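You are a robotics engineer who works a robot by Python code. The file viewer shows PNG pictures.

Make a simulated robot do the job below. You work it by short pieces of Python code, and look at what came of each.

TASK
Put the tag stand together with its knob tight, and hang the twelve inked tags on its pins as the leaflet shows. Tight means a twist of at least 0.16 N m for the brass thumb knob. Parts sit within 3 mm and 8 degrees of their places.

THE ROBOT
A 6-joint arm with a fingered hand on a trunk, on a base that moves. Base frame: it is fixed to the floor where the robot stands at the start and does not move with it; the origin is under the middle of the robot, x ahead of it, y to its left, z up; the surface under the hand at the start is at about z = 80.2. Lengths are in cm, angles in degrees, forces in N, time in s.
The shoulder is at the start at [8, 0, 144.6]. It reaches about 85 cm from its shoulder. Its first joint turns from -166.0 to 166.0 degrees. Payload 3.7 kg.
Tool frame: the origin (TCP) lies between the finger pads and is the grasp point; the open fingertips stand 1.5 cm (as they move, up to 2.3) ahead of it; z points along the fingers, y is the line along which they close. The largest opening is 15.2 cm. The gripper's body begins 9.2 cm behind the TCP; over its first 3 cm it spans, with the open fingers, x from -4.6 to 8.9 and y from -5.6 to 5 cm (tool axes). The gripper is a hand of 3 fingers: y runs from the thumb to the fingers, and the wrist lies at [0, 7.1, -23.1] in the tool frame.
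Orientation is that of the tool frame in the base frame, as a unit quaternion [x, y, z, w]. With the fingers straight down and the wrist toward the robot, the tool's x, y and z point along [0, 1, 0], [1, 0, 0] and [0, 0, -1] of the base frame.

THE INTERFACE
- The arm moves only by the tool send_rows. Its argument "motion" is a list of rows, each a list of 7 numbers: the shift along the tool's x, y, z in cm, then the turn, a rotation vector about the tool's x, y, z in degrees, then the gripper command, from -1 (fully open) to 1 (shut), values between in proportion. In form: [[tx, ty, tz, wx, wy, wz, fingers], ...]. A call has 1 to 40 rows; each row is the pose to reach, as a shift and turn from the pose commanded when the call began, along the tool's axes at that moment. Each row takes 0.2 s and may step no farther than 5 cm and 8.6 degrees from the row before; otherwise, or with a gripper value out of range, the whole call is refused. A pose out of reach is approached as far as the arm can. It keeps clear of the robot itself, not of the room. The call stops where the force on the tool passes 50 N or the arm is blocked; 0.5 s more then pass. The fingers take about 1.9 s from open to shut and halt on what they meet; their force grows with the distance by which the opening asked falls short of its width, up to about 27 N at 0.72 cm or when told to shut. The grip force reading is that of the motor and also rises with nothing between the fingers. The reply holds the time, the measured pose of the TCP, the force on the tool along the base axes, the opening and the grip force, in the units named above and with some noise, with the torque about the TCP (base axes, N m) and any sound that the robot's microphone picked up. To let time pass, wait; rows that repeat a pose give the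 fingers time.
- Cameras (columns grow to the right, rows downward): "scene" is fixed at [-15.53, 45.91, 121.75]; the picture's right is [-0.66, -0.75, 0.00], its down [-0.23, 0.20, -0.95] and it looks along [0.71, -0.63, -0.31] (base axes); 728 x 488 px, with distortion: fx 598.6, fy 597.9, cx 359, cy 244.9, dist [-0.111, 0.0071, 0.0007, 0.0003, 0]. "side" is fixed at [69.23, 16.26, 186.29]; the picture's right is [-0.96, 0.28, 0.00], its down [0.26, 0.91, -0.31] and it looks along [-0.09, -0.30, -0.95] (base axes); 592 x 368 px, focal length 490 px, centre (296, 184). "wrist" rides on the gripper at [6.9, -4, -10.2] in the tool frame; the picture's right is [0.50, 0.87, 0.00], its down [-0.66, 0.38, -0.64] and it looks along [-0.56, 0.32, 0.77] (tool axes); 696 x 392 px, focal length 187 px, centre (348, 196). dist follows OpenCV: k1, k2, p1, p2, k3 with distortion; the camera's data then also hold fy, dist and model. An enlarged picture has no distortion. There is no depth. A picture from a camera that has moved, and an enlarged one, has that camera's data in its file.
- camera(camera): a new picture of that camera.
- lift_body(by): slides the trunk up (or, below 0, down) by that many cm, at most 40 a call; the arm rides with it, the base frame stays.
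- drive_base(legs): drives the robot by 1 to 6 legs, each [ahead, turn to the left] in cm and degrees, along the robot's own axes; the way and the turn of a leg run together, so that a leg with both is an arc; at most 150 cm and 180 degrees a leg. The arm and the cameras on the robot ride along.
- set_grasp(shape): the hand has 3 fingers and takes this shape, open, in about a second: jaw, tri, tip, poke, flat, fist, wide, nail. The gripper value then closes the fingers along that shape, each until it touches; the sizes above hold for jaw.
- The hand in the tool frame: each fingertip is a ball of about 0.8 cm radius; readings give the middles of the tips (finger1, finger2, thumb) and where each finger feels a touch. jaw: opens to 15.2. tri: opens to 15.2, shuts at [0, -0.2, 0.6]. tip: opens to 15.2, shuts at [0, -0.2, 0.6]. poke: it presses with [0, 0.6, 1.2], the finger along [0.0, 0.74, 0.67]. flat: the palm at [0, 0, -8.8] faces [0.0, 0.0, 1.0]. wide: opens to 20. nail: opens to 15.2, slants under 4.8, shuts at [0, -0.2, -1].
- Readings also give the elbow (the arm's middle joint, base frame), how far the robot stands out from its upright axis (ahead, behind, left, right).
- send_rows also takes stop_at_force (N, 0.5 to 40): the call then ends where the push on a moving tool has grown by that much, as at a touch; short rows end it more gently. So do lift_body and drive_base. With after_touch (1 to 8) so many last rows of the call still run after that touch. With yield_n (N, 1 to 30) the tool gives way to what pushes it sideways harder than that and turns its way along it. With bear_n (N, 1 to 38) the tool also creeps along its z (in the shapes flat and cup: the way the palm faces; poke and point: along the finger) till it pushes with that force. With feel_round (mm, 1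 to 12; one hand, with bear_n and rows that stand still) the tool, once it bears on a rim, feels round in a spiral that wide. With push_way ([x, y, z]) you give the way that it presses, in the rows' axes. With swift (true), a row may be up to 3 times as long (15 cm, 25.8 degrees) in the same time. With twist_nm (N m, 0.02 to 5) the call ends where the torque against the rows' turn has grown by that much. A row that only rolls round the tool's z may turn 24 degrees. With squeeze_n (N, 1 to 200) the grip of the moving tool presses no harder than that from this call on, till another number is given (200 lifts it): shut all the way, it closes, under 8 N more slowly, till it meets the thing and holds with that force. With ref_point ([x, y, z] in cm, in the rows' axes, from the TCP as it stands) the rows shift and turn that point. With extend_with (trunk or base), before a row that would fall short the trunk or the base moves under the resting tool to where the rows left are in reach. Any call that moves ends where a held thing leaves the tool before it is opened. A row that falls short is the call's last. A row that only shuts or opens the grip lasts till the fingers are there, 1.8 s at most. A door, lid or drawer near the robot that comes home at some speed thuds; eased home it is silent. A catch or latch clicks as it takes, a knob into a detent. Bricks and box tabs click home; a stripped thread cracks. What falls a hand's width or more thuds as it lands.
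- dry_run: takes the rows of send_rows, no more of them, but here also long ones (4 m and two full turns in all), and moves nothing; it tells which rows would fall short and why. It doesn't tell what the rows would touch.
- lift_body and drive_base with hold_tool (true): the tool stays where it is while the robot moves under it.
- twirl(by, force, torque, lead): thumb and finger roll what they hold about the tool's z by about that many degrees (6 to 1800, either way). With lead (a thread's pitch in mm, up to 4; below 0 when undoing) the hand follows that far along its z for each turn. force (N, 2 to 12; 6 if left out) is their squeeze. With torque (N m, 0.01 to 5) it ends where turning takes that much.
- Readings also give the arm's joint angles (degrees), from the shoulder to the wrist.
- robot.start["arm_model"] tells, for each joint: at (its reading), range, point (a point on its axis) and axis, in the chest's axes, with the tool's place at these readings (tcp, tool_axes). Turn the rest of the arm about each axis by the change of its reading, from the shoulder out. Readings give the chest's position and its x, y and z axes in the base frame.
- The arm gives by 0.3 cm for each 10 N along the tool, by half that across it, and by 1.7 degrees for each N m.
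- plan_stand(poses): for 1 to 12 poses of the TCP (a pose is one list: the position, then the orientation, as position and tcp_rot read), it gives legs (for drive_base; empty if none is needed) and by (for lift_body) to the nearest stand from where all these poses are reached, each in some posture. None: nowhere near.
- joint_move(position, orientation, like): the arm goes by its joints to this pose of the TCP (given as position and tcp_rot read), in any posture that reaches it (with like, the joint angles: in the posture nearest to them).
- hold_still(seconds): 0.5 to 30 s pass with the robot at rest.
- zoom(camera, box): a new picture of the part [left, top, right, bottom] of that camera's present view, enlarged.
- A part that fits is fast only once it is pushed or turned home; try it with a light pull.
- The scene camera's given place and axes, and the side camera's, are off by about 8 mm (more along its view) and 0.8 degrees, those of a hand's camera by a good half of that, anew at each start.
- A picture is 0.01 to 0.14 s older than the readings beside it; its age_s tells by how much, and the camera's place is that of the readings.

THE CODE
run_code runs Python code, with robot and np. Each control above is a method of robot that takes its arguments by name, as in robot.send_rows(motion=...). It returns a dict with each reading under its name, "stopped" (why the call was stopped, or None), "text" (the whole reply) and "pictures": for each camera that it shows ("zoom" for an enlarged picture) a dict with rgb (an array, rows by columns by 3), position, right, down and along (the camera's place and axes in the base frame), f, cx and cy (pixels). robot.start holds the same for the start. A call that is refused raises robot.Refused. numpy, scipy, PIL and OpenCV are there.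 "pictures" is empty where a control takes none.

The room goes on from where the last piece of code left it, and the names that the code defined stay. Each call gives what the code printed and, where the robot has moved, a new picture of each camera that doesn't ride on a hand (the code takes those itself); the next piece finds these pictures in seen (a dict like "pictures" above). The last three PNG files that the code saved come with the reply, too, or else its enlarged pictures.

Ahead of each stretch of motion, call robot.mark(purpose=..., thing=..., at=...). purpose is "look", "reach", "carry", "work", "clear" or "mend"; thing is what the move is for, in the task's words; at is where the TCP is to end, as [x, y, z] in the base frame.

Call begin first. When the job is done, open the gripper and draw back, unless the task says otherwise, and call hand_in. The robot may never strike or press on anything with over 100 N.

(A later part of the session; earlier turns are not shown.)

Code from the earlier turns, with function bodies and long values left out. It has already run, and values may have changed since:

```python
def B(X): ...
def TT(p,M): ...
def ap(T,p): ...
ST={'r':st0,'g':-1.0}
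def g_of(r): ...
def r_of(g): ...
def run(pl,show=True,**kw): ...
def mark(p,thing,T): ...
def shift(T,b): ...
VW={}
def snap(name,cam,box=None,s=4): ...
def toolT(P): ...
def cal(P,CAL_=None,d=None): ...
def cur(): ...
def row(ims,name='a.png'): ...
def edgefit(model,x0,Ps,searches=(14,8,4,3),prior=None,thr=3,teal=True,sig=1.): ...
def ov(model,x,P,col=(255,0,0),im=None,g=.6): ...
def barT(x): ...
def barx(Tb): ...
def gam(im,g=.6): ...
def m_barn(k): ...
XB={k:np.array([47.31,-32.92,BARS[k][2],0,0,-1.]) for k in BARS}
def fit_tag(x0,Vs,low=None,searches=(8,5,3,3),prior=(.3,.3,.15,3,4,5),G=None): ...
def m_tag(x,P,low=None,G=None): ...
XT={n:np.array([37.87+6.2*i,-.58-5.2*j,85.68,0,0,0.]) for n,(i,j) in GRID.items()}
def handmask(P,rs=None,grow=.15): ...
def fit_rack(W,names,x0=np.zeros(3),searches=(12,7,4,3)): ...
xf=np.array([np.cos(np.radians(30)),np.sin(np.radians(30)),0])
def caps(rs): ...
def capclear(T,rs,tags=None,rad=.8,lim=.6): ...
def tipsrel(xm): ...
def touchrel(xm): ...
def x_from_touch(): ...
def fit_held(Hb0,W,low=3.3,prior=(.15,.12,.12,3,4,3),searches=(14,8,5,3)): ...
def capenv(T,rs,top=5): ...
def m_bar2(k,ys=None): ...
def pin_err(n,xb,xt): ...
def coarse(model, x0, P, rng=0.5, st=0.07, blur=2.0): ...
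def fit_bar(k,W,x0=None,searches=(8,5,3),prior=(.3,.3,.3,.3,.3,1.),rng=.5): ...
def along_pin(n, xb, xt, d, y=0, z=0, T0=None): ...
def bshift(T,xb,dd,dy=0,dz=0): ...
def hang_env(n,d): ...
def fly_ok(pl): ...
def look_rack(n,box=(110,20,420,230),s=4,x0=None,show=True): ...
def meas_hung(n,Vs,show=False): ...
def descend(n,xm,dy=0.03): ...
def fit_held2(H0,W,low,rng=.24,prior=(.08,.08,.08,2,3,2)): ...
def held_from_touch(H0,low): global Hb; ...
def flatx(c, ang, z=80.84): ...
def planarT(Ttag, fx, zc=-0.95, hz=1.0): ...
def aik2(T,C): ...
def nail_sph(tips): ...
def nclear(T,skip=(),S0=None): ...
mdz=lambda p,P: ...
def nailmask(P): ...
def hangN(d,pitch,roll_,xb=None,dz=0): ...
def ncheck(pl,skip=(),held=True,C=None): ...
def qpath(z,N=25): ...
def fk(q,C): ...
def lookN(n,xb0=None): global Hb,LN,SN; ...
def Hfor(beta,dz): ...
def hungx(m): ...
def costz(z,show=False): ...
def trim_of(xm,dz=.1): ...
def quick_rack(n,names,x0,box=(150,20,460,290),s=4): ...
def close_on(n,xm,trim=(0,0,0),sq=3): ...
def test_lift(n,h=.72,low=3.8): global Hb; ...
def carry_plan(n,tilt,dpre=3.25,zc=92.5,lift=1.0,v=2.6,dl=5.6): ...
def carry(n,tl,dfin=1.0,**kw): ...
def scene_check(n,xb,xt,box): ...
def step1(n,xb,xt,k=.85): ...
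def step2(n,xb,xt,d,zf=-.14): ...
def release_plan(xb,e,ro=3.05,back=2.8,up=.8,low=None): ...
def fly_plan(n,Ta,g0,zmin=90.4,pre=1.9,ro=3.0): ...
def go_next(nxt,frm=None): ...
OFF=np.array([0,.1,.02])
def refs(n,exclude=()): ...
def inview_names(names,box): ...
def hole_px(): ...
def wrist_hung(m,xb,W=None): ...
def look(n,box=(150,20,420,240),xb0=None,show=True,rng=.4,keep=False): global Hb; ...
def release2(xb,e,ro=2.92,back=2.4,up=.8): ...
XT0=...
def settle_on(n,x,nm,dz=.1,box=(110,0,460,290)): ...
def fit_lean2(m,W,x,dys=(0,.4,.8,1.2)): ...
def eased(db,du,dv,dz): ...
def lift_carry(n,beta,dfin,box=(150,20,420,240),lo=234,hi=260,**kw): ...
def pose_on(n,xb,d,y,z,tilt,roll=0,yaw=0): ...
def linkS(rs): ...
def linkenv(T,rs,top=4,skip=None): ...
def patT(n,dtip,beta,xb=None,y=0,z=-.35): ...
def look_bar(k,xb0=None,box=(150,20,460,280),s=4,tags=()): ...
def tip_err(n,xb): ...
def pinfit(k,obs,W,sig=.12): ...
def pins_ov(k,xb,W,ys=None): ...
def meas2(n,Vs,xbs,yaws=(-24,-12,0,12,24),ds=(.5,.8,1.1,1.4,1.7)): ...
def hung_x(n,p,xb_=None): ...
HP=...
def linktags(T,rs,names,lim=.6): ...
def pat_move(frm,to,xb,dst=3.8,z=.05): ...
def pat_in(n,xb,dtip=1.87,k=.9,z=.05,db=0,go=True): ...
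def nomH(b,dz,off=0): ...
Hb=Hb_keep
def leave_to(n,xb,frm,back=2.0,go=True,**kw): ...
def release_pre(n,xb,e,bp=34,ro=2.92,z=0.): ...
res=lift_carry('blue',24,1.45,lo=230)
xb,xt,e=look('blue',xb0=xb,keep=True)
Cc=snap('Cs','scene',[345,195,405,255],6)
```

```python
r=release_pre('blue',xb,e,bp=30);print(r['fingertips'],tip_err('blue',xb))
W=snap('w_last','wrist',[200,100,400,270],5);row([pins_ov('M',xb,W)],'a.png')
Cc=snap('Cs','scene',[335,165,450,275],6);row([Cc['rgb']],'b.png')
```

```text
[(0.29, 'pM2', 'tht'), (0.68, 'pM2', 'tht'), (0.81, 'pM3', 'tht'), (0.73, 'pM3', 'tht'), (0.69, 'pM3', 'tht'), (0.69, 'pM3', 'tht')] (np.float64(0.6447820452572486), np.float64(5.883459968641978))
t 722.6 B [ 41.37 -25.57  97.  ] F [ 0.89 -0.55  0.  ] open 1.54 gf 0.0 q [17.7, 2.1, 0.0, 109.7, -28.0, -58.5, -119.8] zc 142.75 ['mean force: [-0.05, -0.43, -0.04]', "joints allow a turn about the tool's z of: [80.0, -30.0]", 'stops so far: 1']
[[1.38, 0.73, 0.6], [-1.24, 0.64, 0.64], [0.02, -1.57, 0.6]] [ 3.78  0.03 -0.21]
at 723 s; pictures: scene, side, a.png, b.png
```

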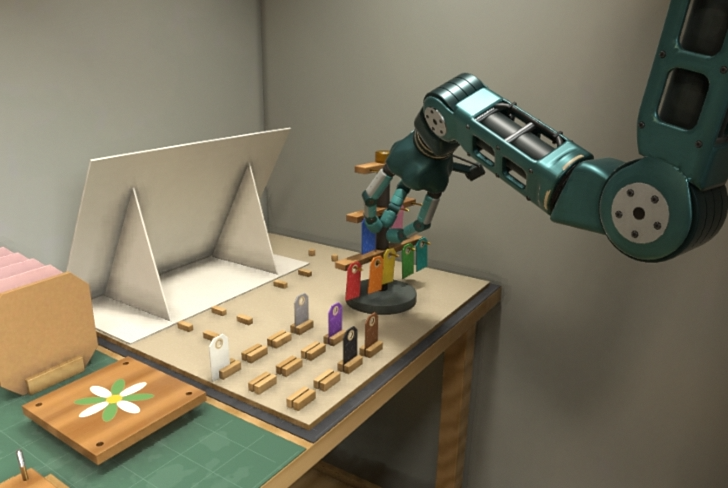

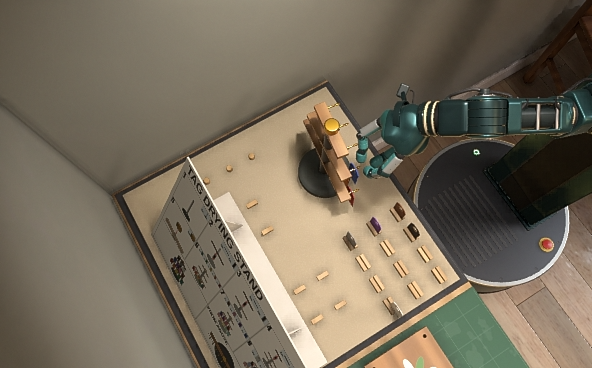

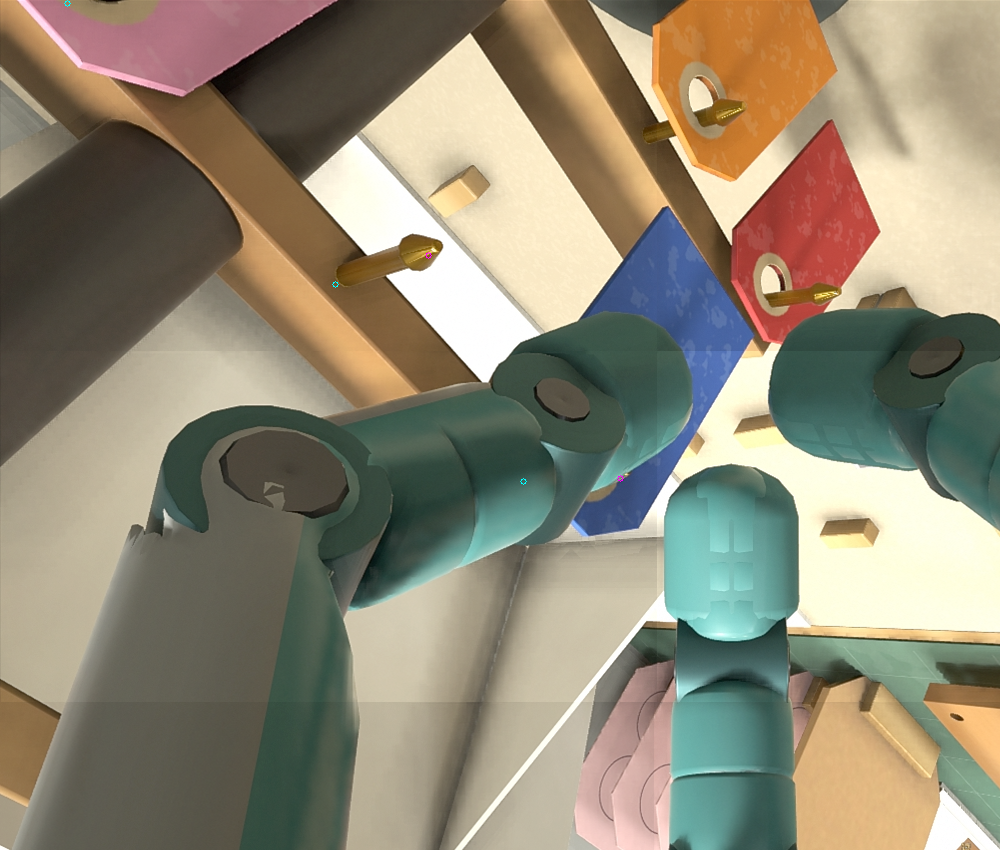

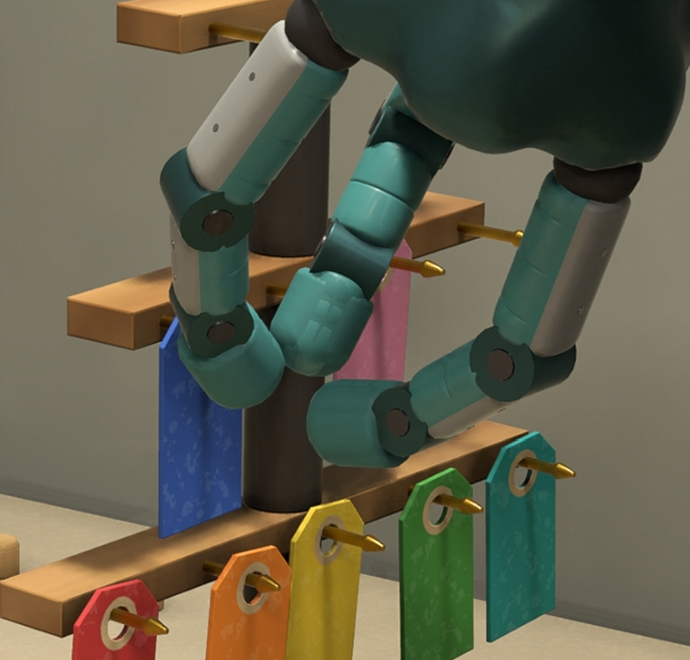

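```python
W=VW['w_last'];xb=pinfit('M',[(2.21,np.array([442,246])),(6.63,np.array([629,473]))],W,sig=.2);print(tip_err('blue',xb))
xb2=barx(barT(xb)@TT(np.array([0,.05,0]),np.eye(3)))
r=pat_in('blue',xb2,1.35,z=-.05);print(tip_err('blue',xb))
W=snap('w_last','wrist',[200,100,400,270],5);row([pins_ov('M',xb,W)],'a.png');handmask(W,grow=0)
Cc=snap('Cs','scene',[335,165,450,275],6);row([Cc['rgb']],'b.png')
xsM,_=edgefit(m_barn('M'),XB['M'],[Cc],searches=(10,6,3,3),prior=[.15,.15,.15,.1,.1,.5]);print(xsM-XB['M'])
p,md=meas2('blue',[Cc],[xsM],yaws=(-8,0,8),ds=(.3,.5,.7))
```

```text
[-0.19  0.08  0.   -0.33] [-0.7  0.8  0.8 -1.  -1.   0.4  0.  -0.8]
[ 3.66  0.01 -0.08]
t 724.9 B [ 43.69 -25.81  97.01] F [ 0.88  0.18 -0.1 ] open 1.46 gf 0.1 q [16.7, 5.9, 0.0, 105.1, -29.1, -58.2, -118.4] zc 142.75 ["joints allow a turn about the tool's z of: [90.0, -30.0]", 'stops so far: 1']
None [[1.38, 0.73, 0.6], [-1.39, 0.86, 0.59], [0.02, -1.57, 0.6]]
[ 1.15 -0.08 -0.01]
[-0.02  0.   -0.03 -0.02 -0.   -0.34]
blue d,y,z,roll,tilt,yaw [ 0.43  0.01 -0.32  5.6   0.24  2.44] (67, 70, 0.45)
at 725 s; pictures: scene, side, a.png, b.png
```

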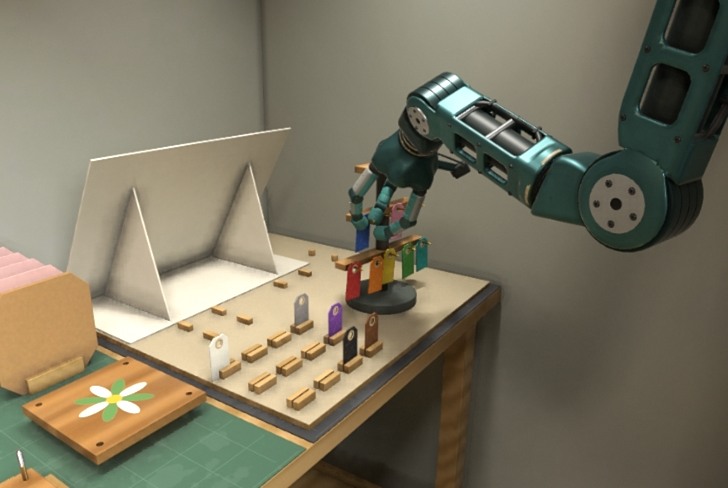

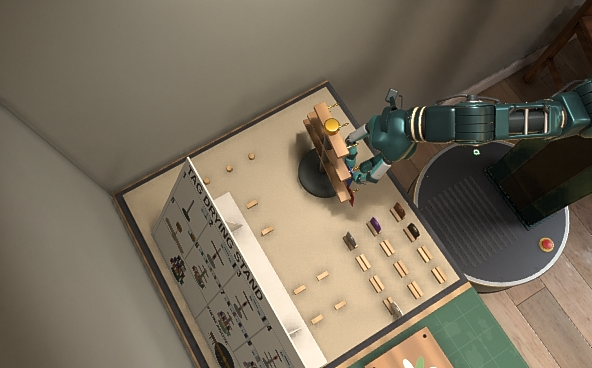

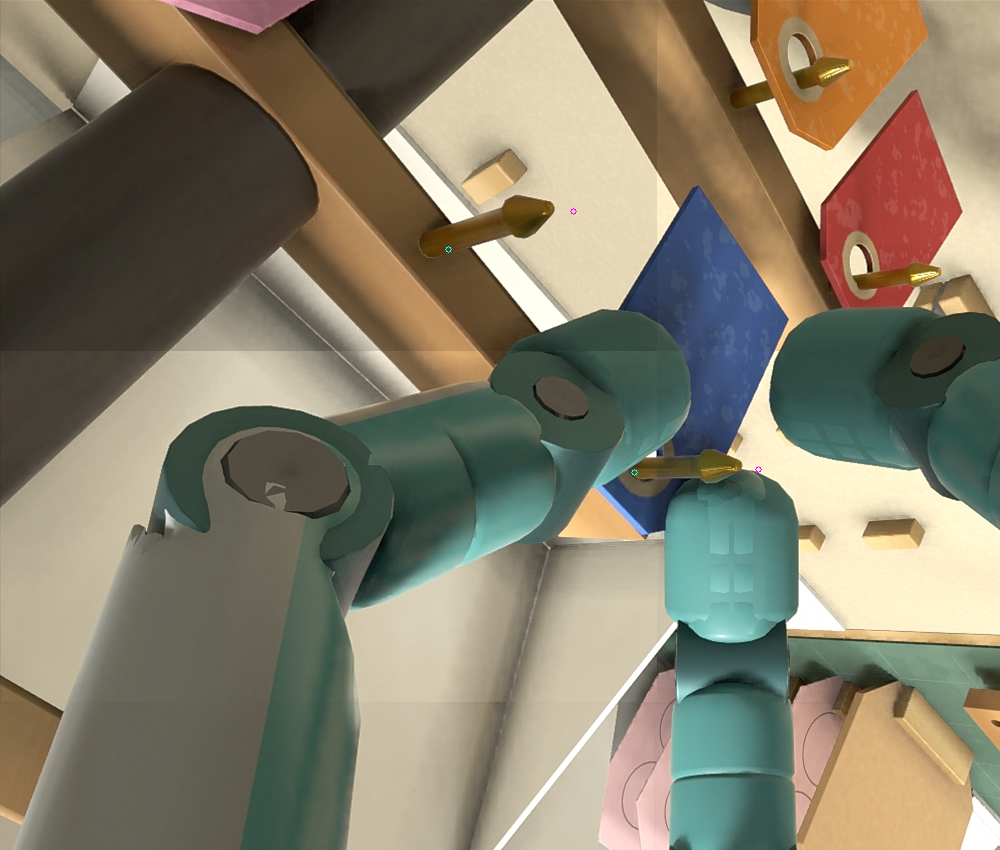

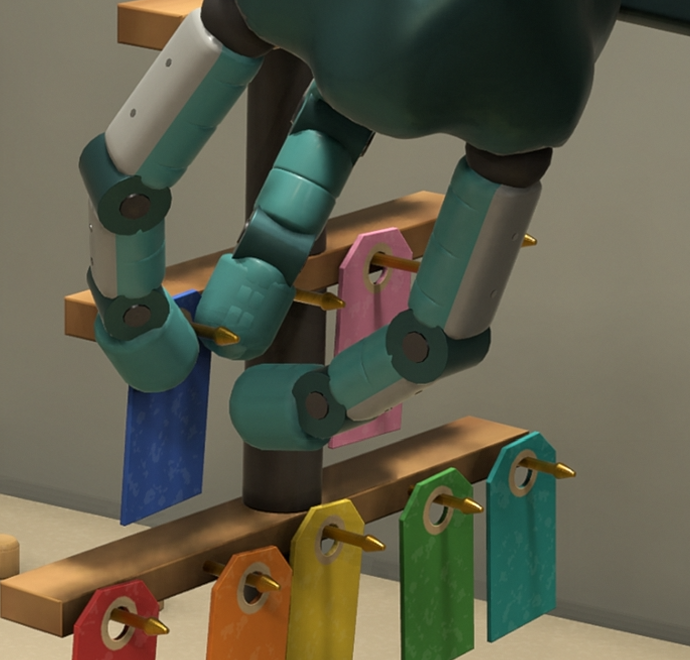

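```python
HP['blue']=np.array([.43,0,-.28,4,0,2.]);hang_env('blue',.43)
p,md=meas2('pink',[Cc],[xsM],yaws=(-8,0,8),ds=(.2,.4,.6))
PT=-xf*1.52+np.array([0,0,.6])
pl=leave_to('brown',xb,'blue',back=2.3,go=False)
for T,g in pl:print(B(T[:3,3]).round(1),round(r_of(g),2),capclear(shift(T,-OFF),r_of(g),rad=1.0,lim=1))
```

```text
pink d,y,z,roll,tilt,yaw [ 0.27 -0.02 -0.25  3.51 -0.09  0.96] (87, 91, 0.49)
rows 8 unreach [] clear [(0.89, 'pM3', 'th', 0), (2.64, 'pM2', 'th', 0), (2.81, 'pS2', 'th', 0), (3.56, 'table', 'f1', 6), (3.58, 'hbrown', 'f1', 6)]
  qmin [   3.   -8.  103.  -40.  -60. -118.] qmax [  16.    0.  112.  -29.  -54. -103.] maxstep [3. 3. 2. 2. 1. 4.]
rack clearance (0.84, 10)
[0.36, 0.32, 0.32, 0.74, 1.19, 2.18, 3.49, 4.27, 4.97, 4.3, 3.83, 3.83]
NOT RUN
[ 43.6 -25.8  97. ] 1.6 {}
[ 43.2 -25.7  97. ] 1.6 {}
[ 42.6 -25.6  97. ] 1.6 {}
[ 41.4 -25.5  97.1] 1.6 {}
[ 40.6 -24.3  97. ] 1.6 {}
[ 39.6 -22.3  95.3] 1.6 {}
[ 38.6 -20.5  93.2] 1.6 {}
[ 37.8 -19.   91.4] 2.06 {}
[ 37.1 -17.7  89.6] 2.8 {}
[ 36.5 -16.7  88.2] 3.0 {}
[ 36.2 -16.1  87.4] 3.0 {'f2-black': 0.85, 'f2-brown': 0.84, 'th-brown': 0.84}
[ 36.2 -16.1  87.4] 3.0 {'f2-black': 0.85, 'f2-brown': 0.84, 'th-brown': 0.84}
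at 725 s; pictures: none, as the robot has not moved
```

```python
HP['pink']=np.array([.3,0,-.28,3.5,0,1.])
r=leave_to('brown',xb,'blue',back=2.3)
x,xm=look_rack('brown',box=(110,20,460,290))
```

```text
rows 8 unreach [] clear [(0.89, 'pM3', 'th', 0), (2.64, 'pM2', 'th', 0), (2.81, 'pS2', 'th', 0), (3.56, 'table', 'f1', 6), (3.58, 'hbrown', 'f1', 6)]
  qmin [   3.   -8.  103.  -40.  -60. -118.] qmax [  16.    0.  112.  -29.  -54. -103.] maxstep [3. 3. 2. 2. 1. 4.]
rack clearance (0.84, 10)
[0.36, 0.32, 0.32, 0.74, 1.19, 2.18, 3.49, 4.27, 4.97, 4.3, 3.83, 3.83]
t 727.7 B [ 36.19 -16.19  87.46] F [-0.36  0.2  -0.2 ] open 4.29 gf 0.1 q [2.9, -8.1, 0.0, 102.7, -40.2, -54.1, -103.5] zc 142.75 ["joints allow a turn about the tool's z of: [110.0, -30.0]", 'stops so far: 1']
['grey', 'purple', 'black', 'brown', 'white'] [0.15 0.24 0.04] (249, 250, 0.61) brown [-0.01 -0.01 -0.    0.08  0.18 -0.37] (109, 111, 0.41)
at 728 s; pictures: scene, side, a.png
```

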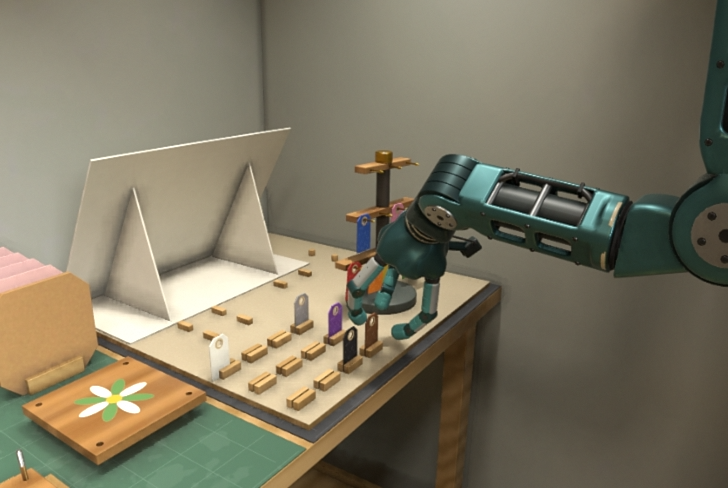

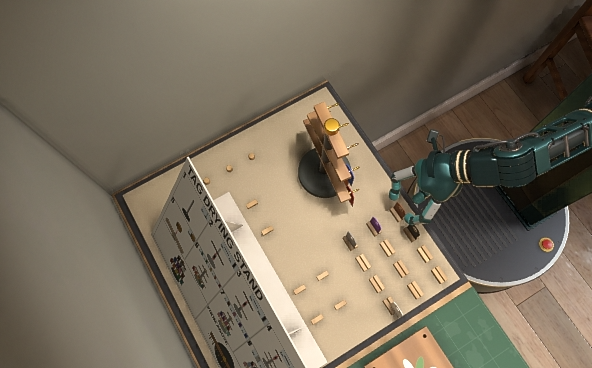

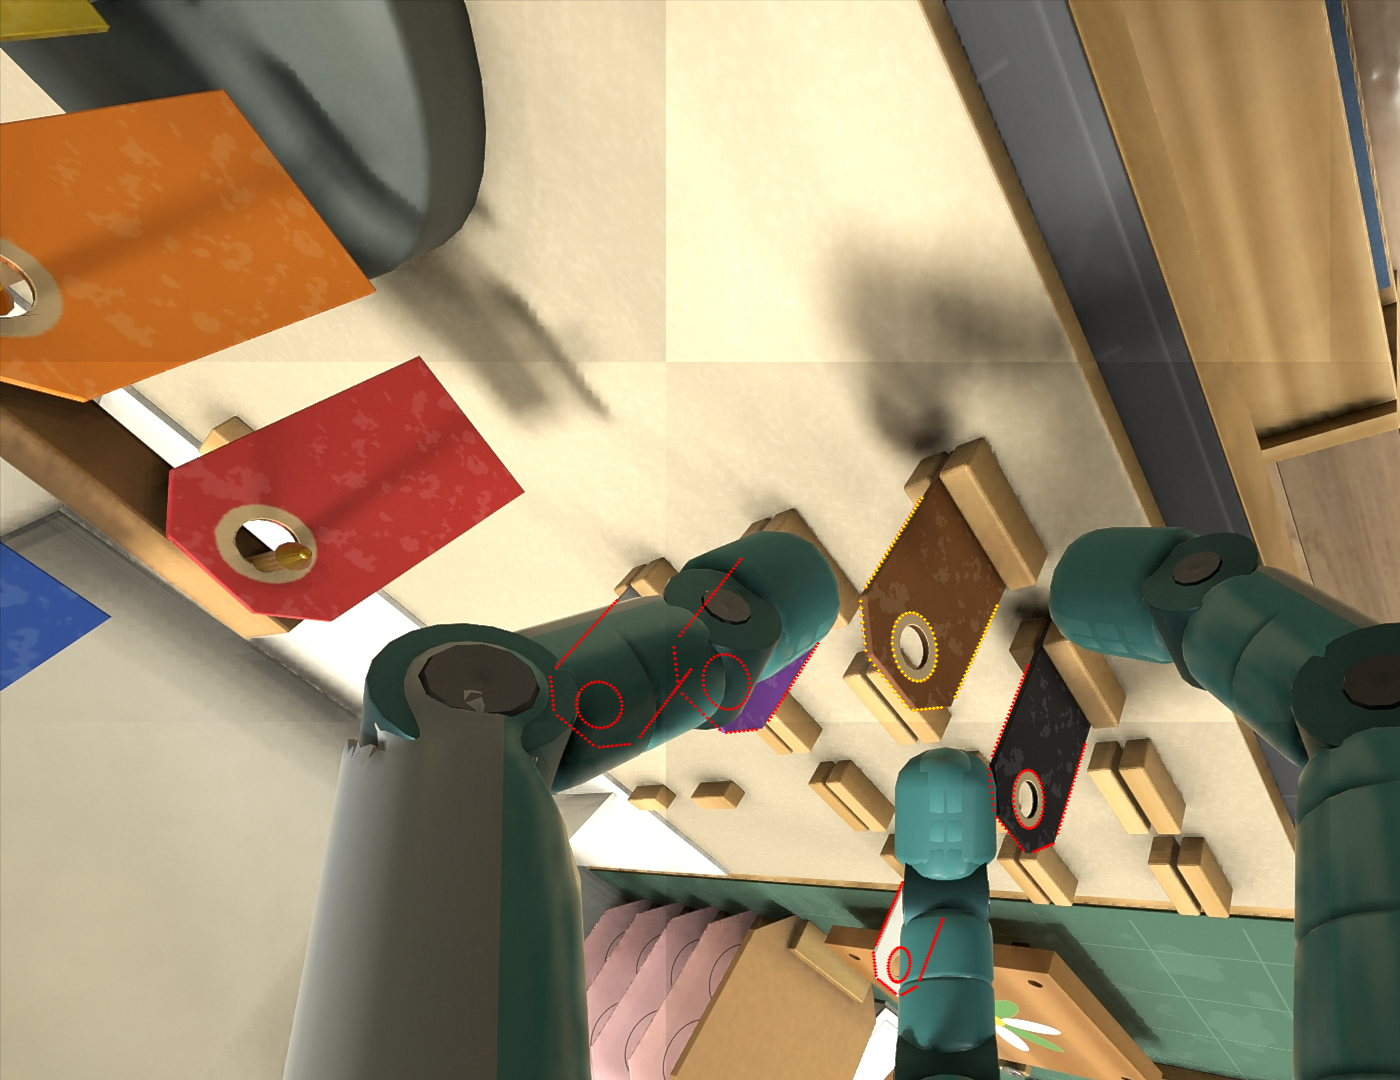

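```python
descend('brown',xm,dy=-.1)
x,xm,tr=settle_on('brown',x,['brown','black','white','purple'],dz=-.12)
```

```text
rows 8 unreach [] clear [(1.71, 'table', 'f1', 6), (4.9, 'hteal', 'f2', 6), (5.69, 'horange', 'f2', 6), (6.08, 'pL4', 'th', 2), (7.8, 'column', 'arm', 0)]
  qmin [   3.   -8.   98.  -42.  -54. -103.] qmax [   3.   -8.  102.  -41.  -51. -100.] maxstep [0. 0. 1. 0. 1. 1.]
t 729.5 B [ 36.27 -16.07  85.71] F [ 1.01 -1.62  0.4 ] open 4.3 gf 0.0 q [3.1, -7.9, 0.0, 98.6, -41.7, -50.3, -100.4] zc 142.75 ['touch: [-, [-2.89, 2.48, 0.04], -]', "joints allow a turn about the tool's z of: [300.0, -30.0]", 'stops so far: 1']
[None, [-2.89, 2.48, 0.04], None]
['brown', 'black', 'white', 'purple']
[0.04 0.18 0.03] (217, 222, 0.56) tag [ 0.    0.01 -0.    0.08  0.25 -0.75] (91, 93, 0.36)
to trim [-0.11 -0.   -0.1 ]
[-0.06  0.03  0.12] (213, 216, 0.57) tag [-0.    0.   -0.    0.05  0.24 -0.95] (97, 99, 0.38)
left to trim [-0.07 -0.01 -0.06]
hole px [234.14 463.77]
at 730 s; pictures: scene, side, b.png
```

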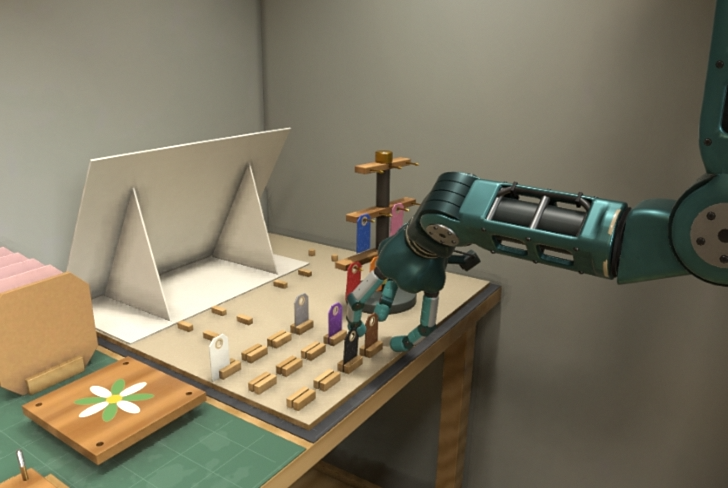

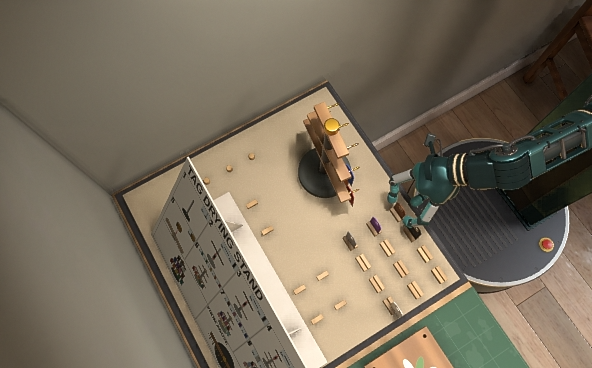

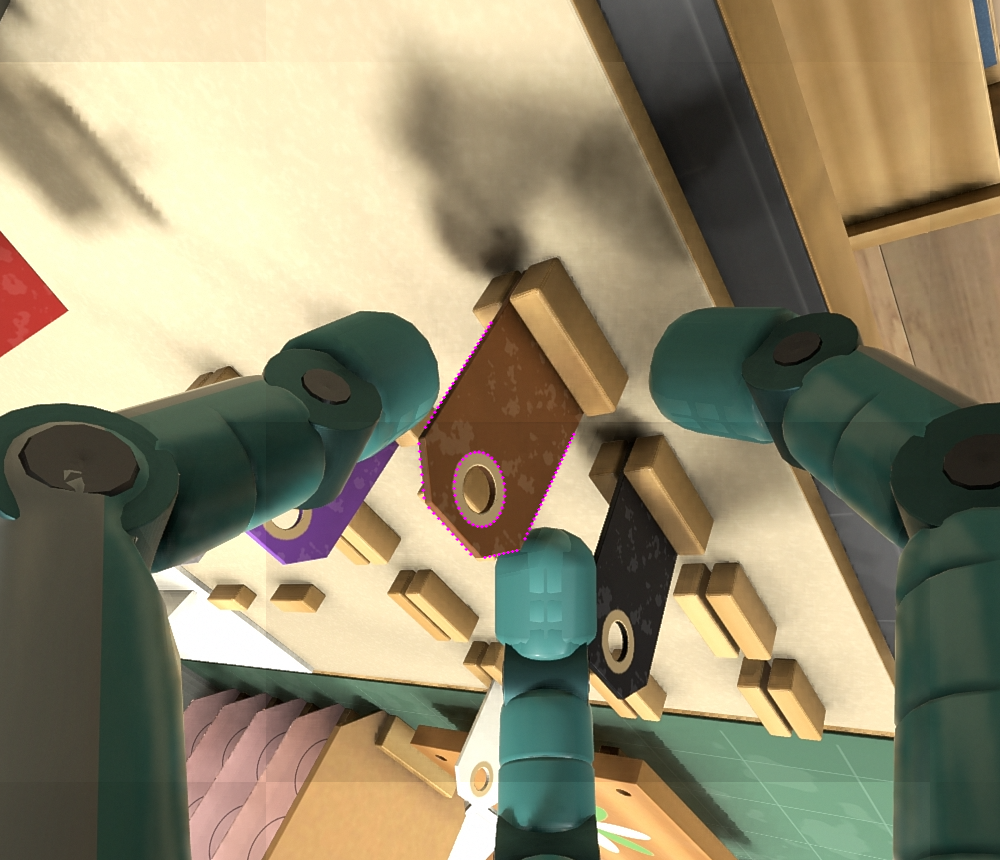

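```python
xt=close_on('brown',xm,trim=(-.04,0,-.04));print(hole_px())
```

```text
t 731.2 az 117.9 B [ 36.19 -16.16  85.64] F [ 1.11 -1.24  1.2 ] M [0.02, -0.01, -0.08] gf 3.3 r [2.01 2.66 2.5 ] None []
[None, [-2.21, 1.26, 0.45], [-0.31, -2.01, 0.62]] [[1.74, 1.0, 0.49], [-2.32, 1.31, 0.72], [-0.02, -2.5, 0.6]]
touch depth 1.2839161423636096 1.2734678751731758 before 1.4798559946698633
hole [-1.36 -0.54  0.51] depth -1.44162492065275 [ 37.69 -15.85  85.68  -0.85  -4.     0.24] (67, 74, 0.38)
[[-3.24 -0.19 -1.18]
 [-0.01  2.08 -0.19]
 [-0.14 -2.37 -0.18]] [None, [-0.17, 1.98, 0.04], [-0.12, -1.8, -0.19]]
[246.4  474.49]
at 731 s; pictures: scene, side, a.png
```

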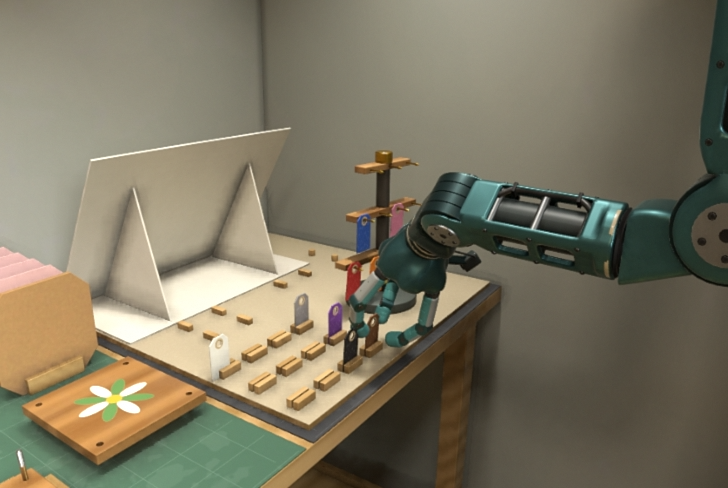

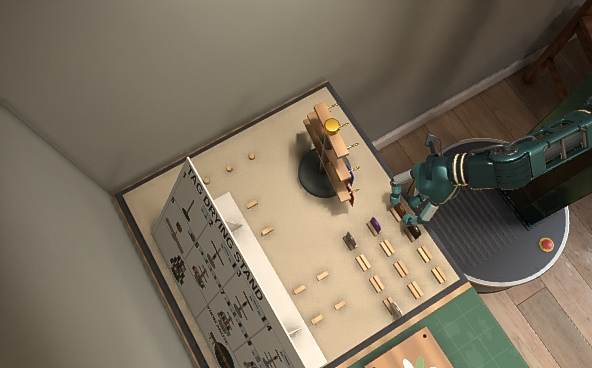

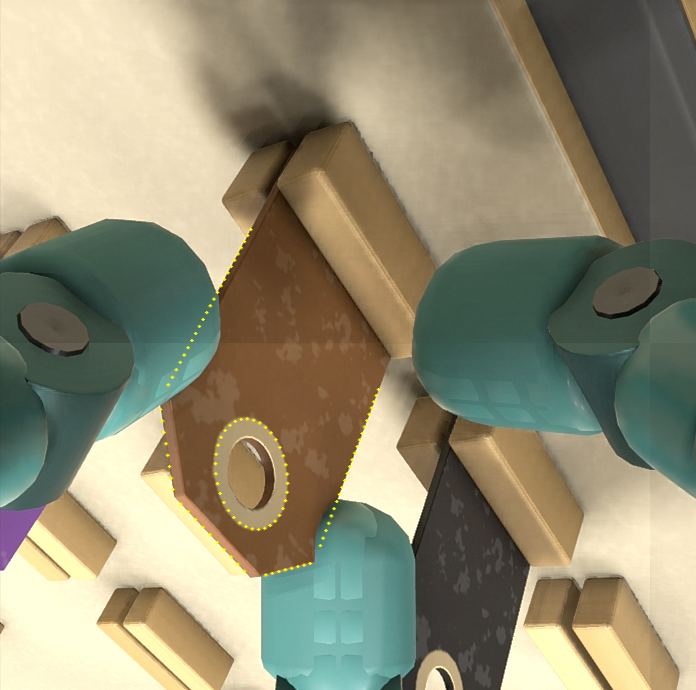

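```python
def recentre(target=-.04):
    # slide the held estimate along the camera ray till the two tips sit evenly on the edges
    global Hb
    W=VW['w_held'];T=toolT(W);c=ap(np.linalg.inv(T),cal(W)['position']);v=Hb[:3,3]-c;v/=np.linalg.norm(v)
    tp=np.array(ST['r']['fingertips']);m=(tp[1]+tp[2])/2;ey=Hb[:3,1]
    s=((m-Hb[:3,3])@ey-target)/(v@ey);print('slide',s);Hb[:3,3]+=v*s*.8
recentre();print(Hb[:3,3])
res=lift_carry('brown',27,1.62,lo=230)
if res:
    xb,xt,e=res;p=scene_check('brown',xb,xt,[345,160,460,265])
```

```text
slide -0.18865839878504495
[-1.26 -0.57  0.4 ]
 t 732.5 az 118.1 B [ 36.27 -16.09  86.2 ] F [0.38 0.62 0.  ] M [-0.05, -0.01, -0.03] gf 3.0 r [2.01 2.66 2.4 ] None []
[None, [-1.81, 0.91, 0.53], [-0.26, -1.83, 0.63]] [[1.74, 1.0, 0.49], [-2.32, 1.31, 0.72], [0.01, -2.4, 0.58]]
touch depth 1.112505980849834 1.140166604983954 apart 3.149619024580592
hole [-1.19 -0.5   0.45] depth 1.2793613338601677 was 1.3818005282362202 [ 37.76 -15.79  86.23   1.01  -0.91  -0.38] (31, 35, 0.72)
[[-2.99 -0.23 -1.35]
 [ 0.15  2.13 -0.26]
 [ 0.   -2.25 -0.12]] [None, [-0.14, 1.53, -0.17], [-0.03, -1.62, -0.2]]
hole px [246.4  474.49] [254.8  470.35]
CHECK GRIP
at 733 s; pictures: scene, side, a.png
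```

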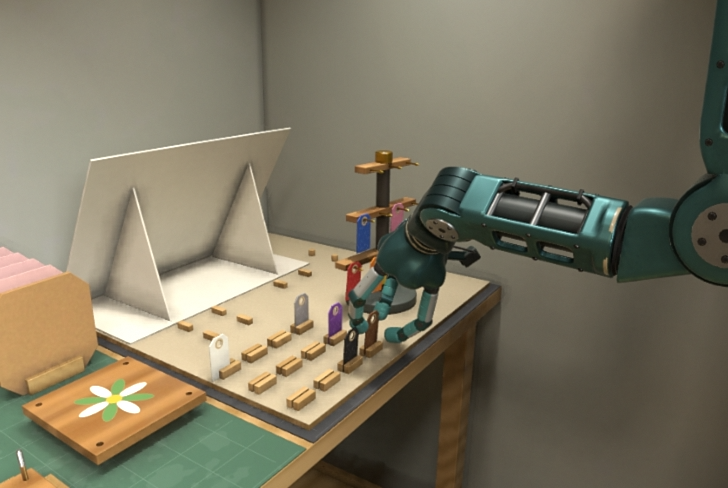

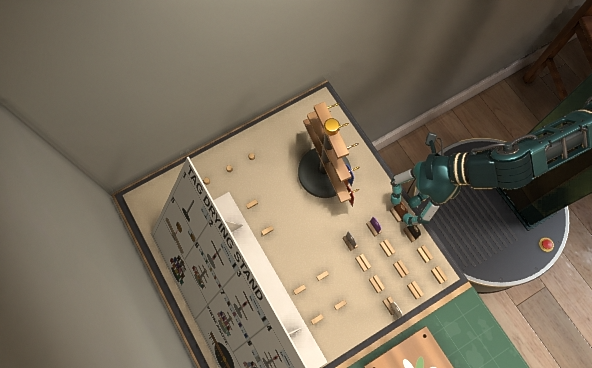

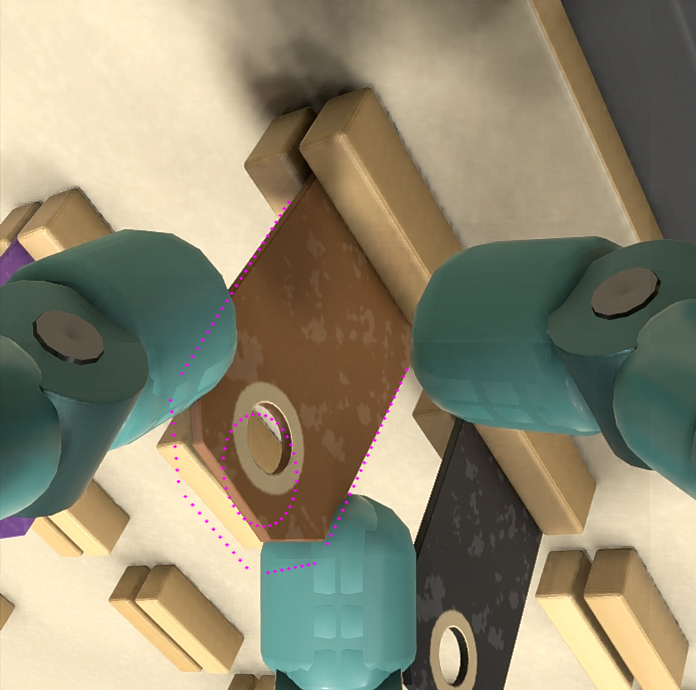

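```python
W=snap('w_rack','wrist',[150,20,460,290],4);handmask(W,grow=.05)
Cc=snap('Cr','scene',[310,290,400,380],6);xs=np.array([.02,.1,-.01]);im=gam(Cc['rgb'],.7)
for m in('brown','black'):
    Cc['tc']=ap(np.linalg.inv(barT(XT[m])),cal(Cc)['position'])
    best=max([fit_tag(XT[m]+np.r_[xs,0,0,0]+np.array([4.8*np.radians(l),dy,dz,0,l,0]),[Cc],low=3.3,prior=(.05,.2,.15,3,3,.5),searches=(6,4,3)) for l in(-3,0,3) for dy in(0,.4) for dz in(0,.25)],key=lambda a:a[1][0])
    print(m,best[0]-XT0[m]-np.r_[xs,0,0,0],best[1]);im=ov(lambda x,P:m_tag(x,P,3.3),best[0],Cc,im=im)
row([im],'a.png');row([gam(W['rgb'],.8)],'b.png')
```

```text
brown [-0.02 -0.26  0.28  0.15 -3.85  0.53] (84, 88, 0.37)
black [-0.26  0.07 -0.   -0.52 -3.65  0.44] (98, 100, 0.41)
at 733 s; pictures: a.png, b.png
```

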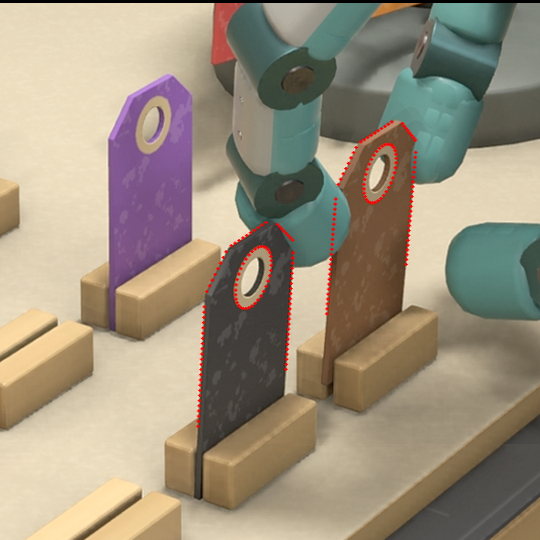

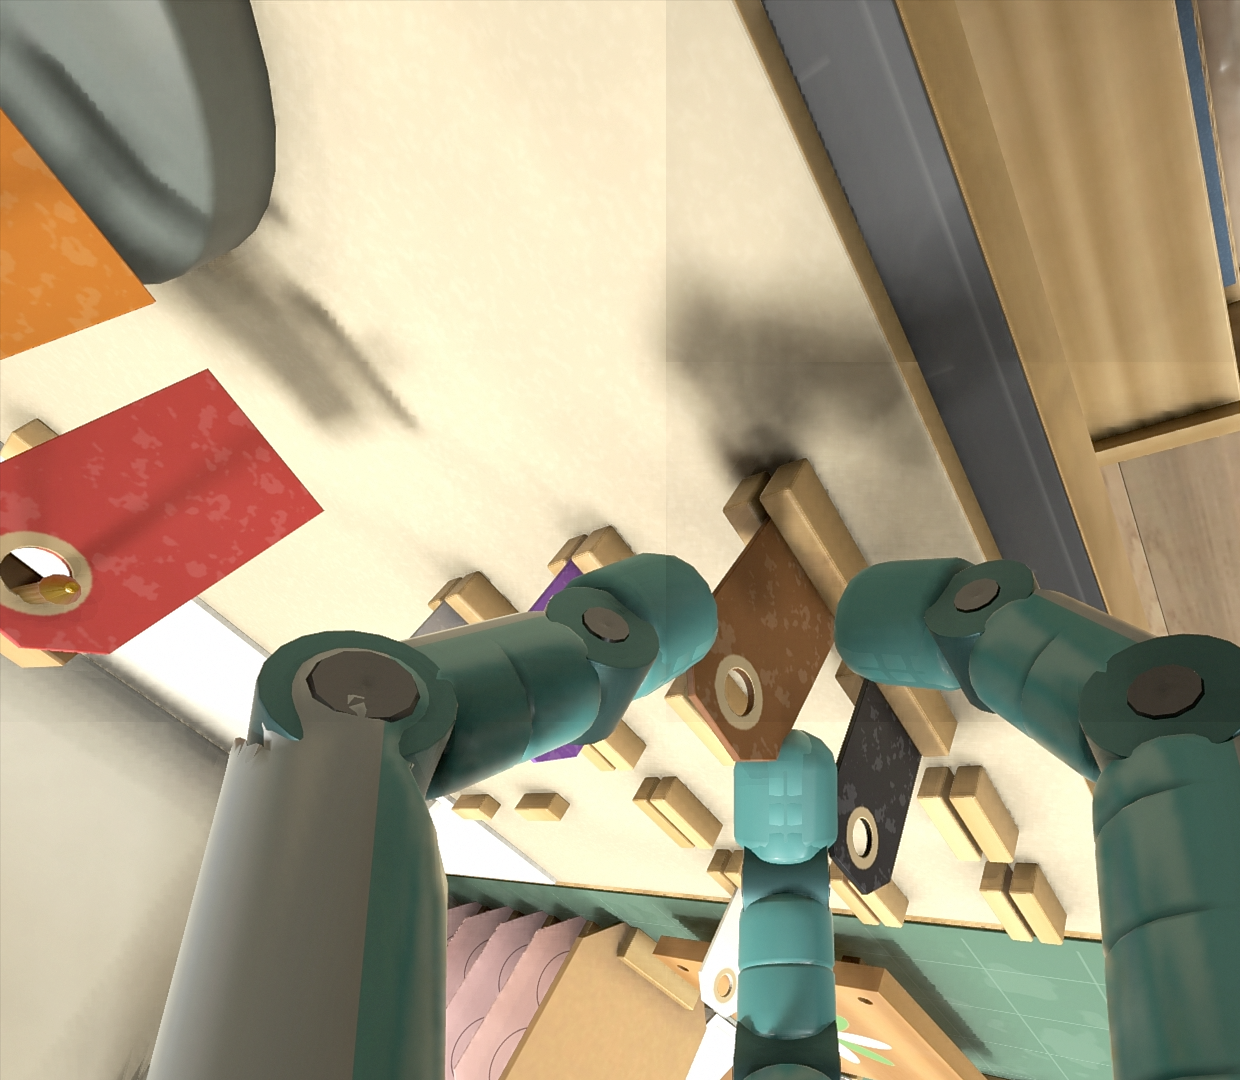

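```python
XT['black']=XT0['black']+np.array([-.24,.07,0,0,-3.3,0])
Tc_=cur();g=g_of(3.0);Tn=shift(Tc_,[-.03,-.5,-.72])
mark('mend','brown tag',Tn)
pl=[(shift(Tc_,[0,-.15,-.03]),ST['g']),(shift(Tc_,[0,-.38,-.1]),ST['g']),(shift(Tc_,[0,-.5,-.25]),ST['g']),(shift(Tc_,[0,-.5,-.28]),g),(shift(Tc_,[0,-.5,-.3]),g),(shift(Tc_,[-.02,-.5,-.5]),g),(Tn,g),(Tn,g)]
r=run(pl,stop_at_force=4);print(r.get('touch'),r['fingertips'])
Cc=snap('Cr','scene',[310,290,400,380],6);im=gam(Cc['rgb'],.7)
for m in('brown','black'):
    XT[m]=fit_lean2(m,Cc,xs,dys=(-.8,-.4,0,.4));im=ov(lambda x,P:m_tag(x,P,3.3),XT[m]+np.r_[xs,0,0,0],Cc,im=im)
row([im],'c.png')
x,xm=look_rack('brown',box=(150,20,460,290))
```

```text
t 733.9 B [ 36.38 -16.28  86.14] F [-0.2  -0.36  0.1 ] open 4.33 gf 0.2 q [3.9, -8.0, 0.0, 99.5, -40.6, -50.1, -101.9] zc 142.75 ["joints allow a turn about the tool's z of: [300.0, -30.0]", 'stops so far: 1', "stopped in row 4: the force on the tool changed by as much as was asked; the commanded pose now lies on the row's line, as far along as the tool got"]
None [[2.45, 1.51, 0.58], [-2.57, 1.53, 0.59], [0.06, -2.98, 0.59]]
brown (array([ 0.18,  0.11, -4.5 ]), (95, 96, 0.48))
black (array([ 0.01,  0.08, -3.33]), (95, 95, 0.56))
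['grey', 'purple', 'black', 'brown', 'white'] [ 0.22  0.55 -0.21] (163, 187, 0.53) brown [0.01 0.05 0.01 0.16 3.76 1.38] (78, 86, 0.53)
at 734 s; pictures: scene, side, c.png, a.png
```

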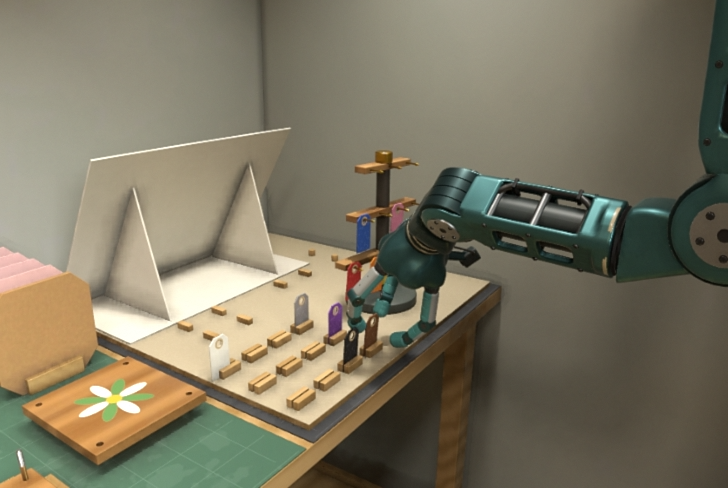

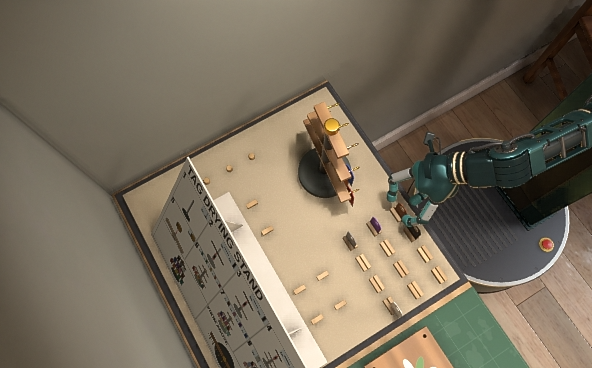

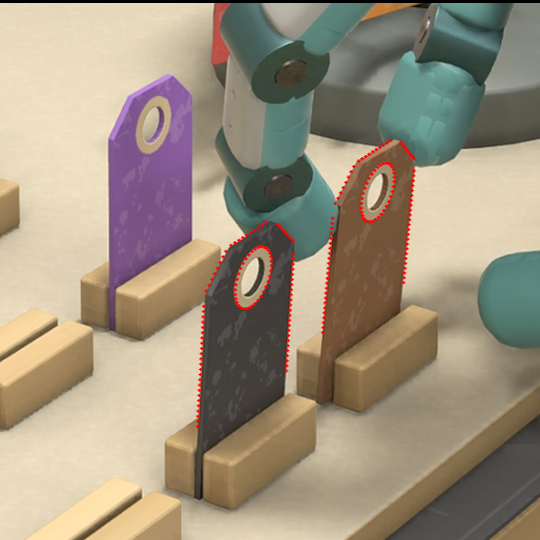

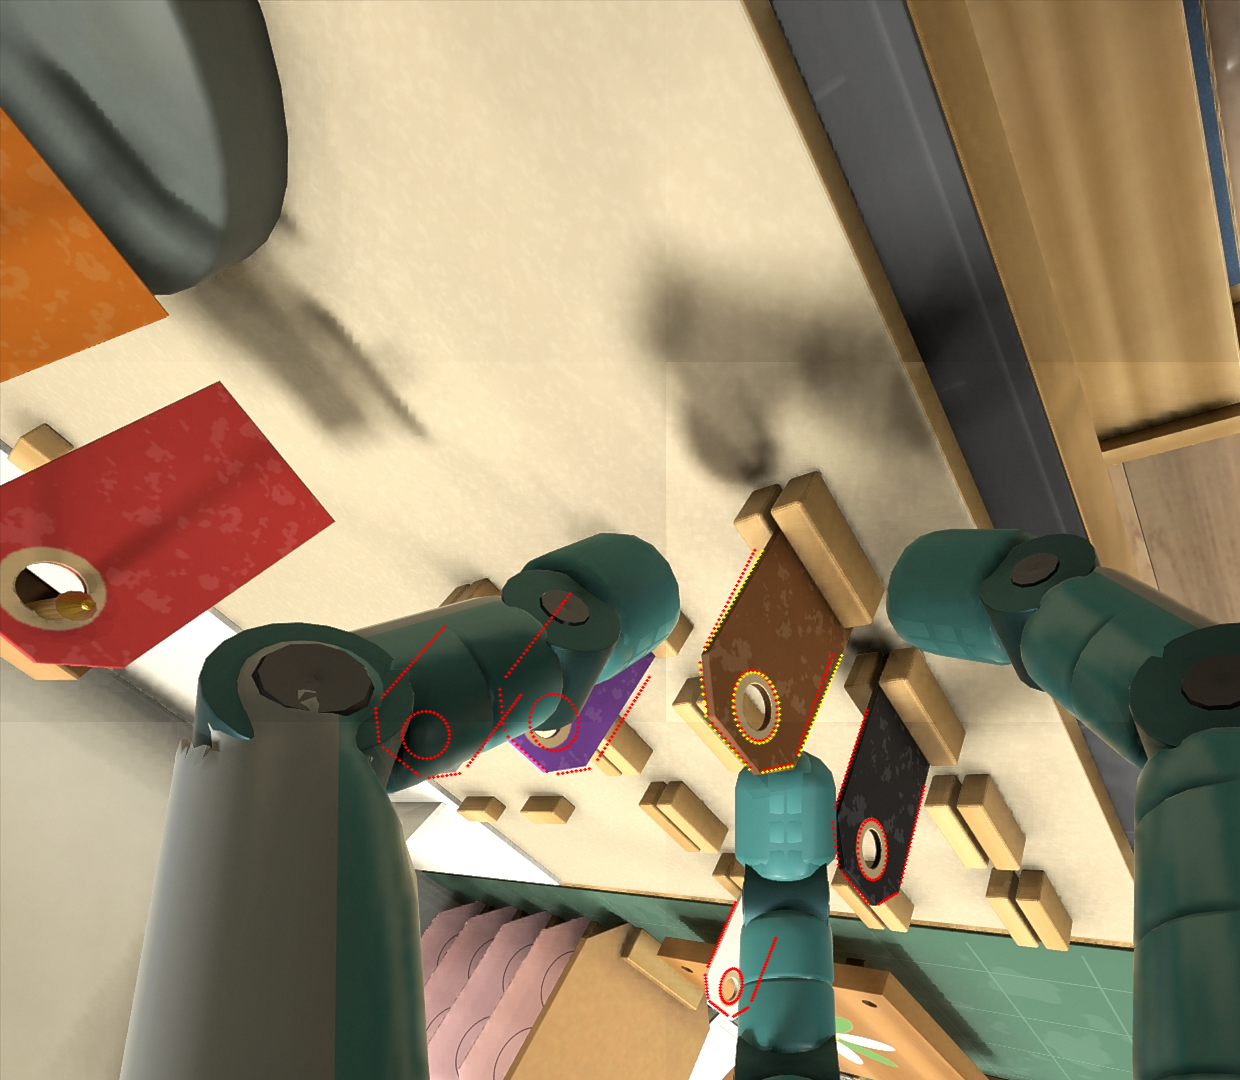

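```python
def fit_slot(m,Vs,offs,dys=(-.4,0,.3,.6,.9),ls=(-3,0,3)):
    def xx(p):return np.r_[XT0[m][0]-.012*p[1]+4.8*np.radians(p[1]),XT0[m][1]+p[0],85.68,0,p[1],p[2]]
    for P,o in zip(Vs,offs):P['off']=np.r_[o,0,0,0];P['tc']=ap(np.linalg.inv(barT(XT0[m]+P['off'])),cal(P)['position'])
    mdl=lambda p,P:m_tag(xx(p)+P['off'],P,3.3)
    res_=sorted([edgefit(mdl,np.array([dy,l,0.]),Vs,searches=(6,4,3),prior=[.3,3,.5],teal=False) for l in ls for dy in dys],key=lambda a:(-a[1][0],a[1][2]));print(m,res_[:2]);return xx(res_[0][0])
Cc=VW['Cr'];im=gam(Cc['rgb'],.7)
for m in('brown','black','purple'):
    XT[m]=fit_slot(m,[Cc],[xs]);im=ov(lambda x,P:m_tag(x,P,3.3),XT[m]+np.r_[xs,0,0,0],Cc,im=im)
row([im],'c.png')
x,xm=quick_rack('brown',['brown','black','white','purple'],np.array([.15,.2,0]))
W=VW['w_rack'];_,_,model=fit_rack(W,['brown','black','white','purple'],x,searches=(3,));row([ov(model,x,W,g=.8)[400:,400:]],'a.png');print(trim_of(xm,-.1))
```

```text
brown [(array([ 0.14, -2.85,  0.13]), (73, 85, 0.6)), (array([ 0.16, -2.95,  0.1 ]), (72, 81, 0.64))]
black [(array([ 0.06, -3.61,  0.47]), (96, 99, 0.41)), (array([ 0.26, -3.63,  5.49]), (58, 68, 0.5))]
purple [(array([-0.02, -0.23,  0.41]), (102, 105, 0.37)), (array([-0.02, -0.21,  0.42]), (102, 103, 0.38))]
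[ 0.18  0.53 -0.19] (162, 183, 0.58) tag [-0.   -0.01 -0.    2.24 -0.1   1.29] (79, 84, 0.4)
[-0.19  0.67 -0.7 ]
at 734 s; pictures: c.png, a.png
```

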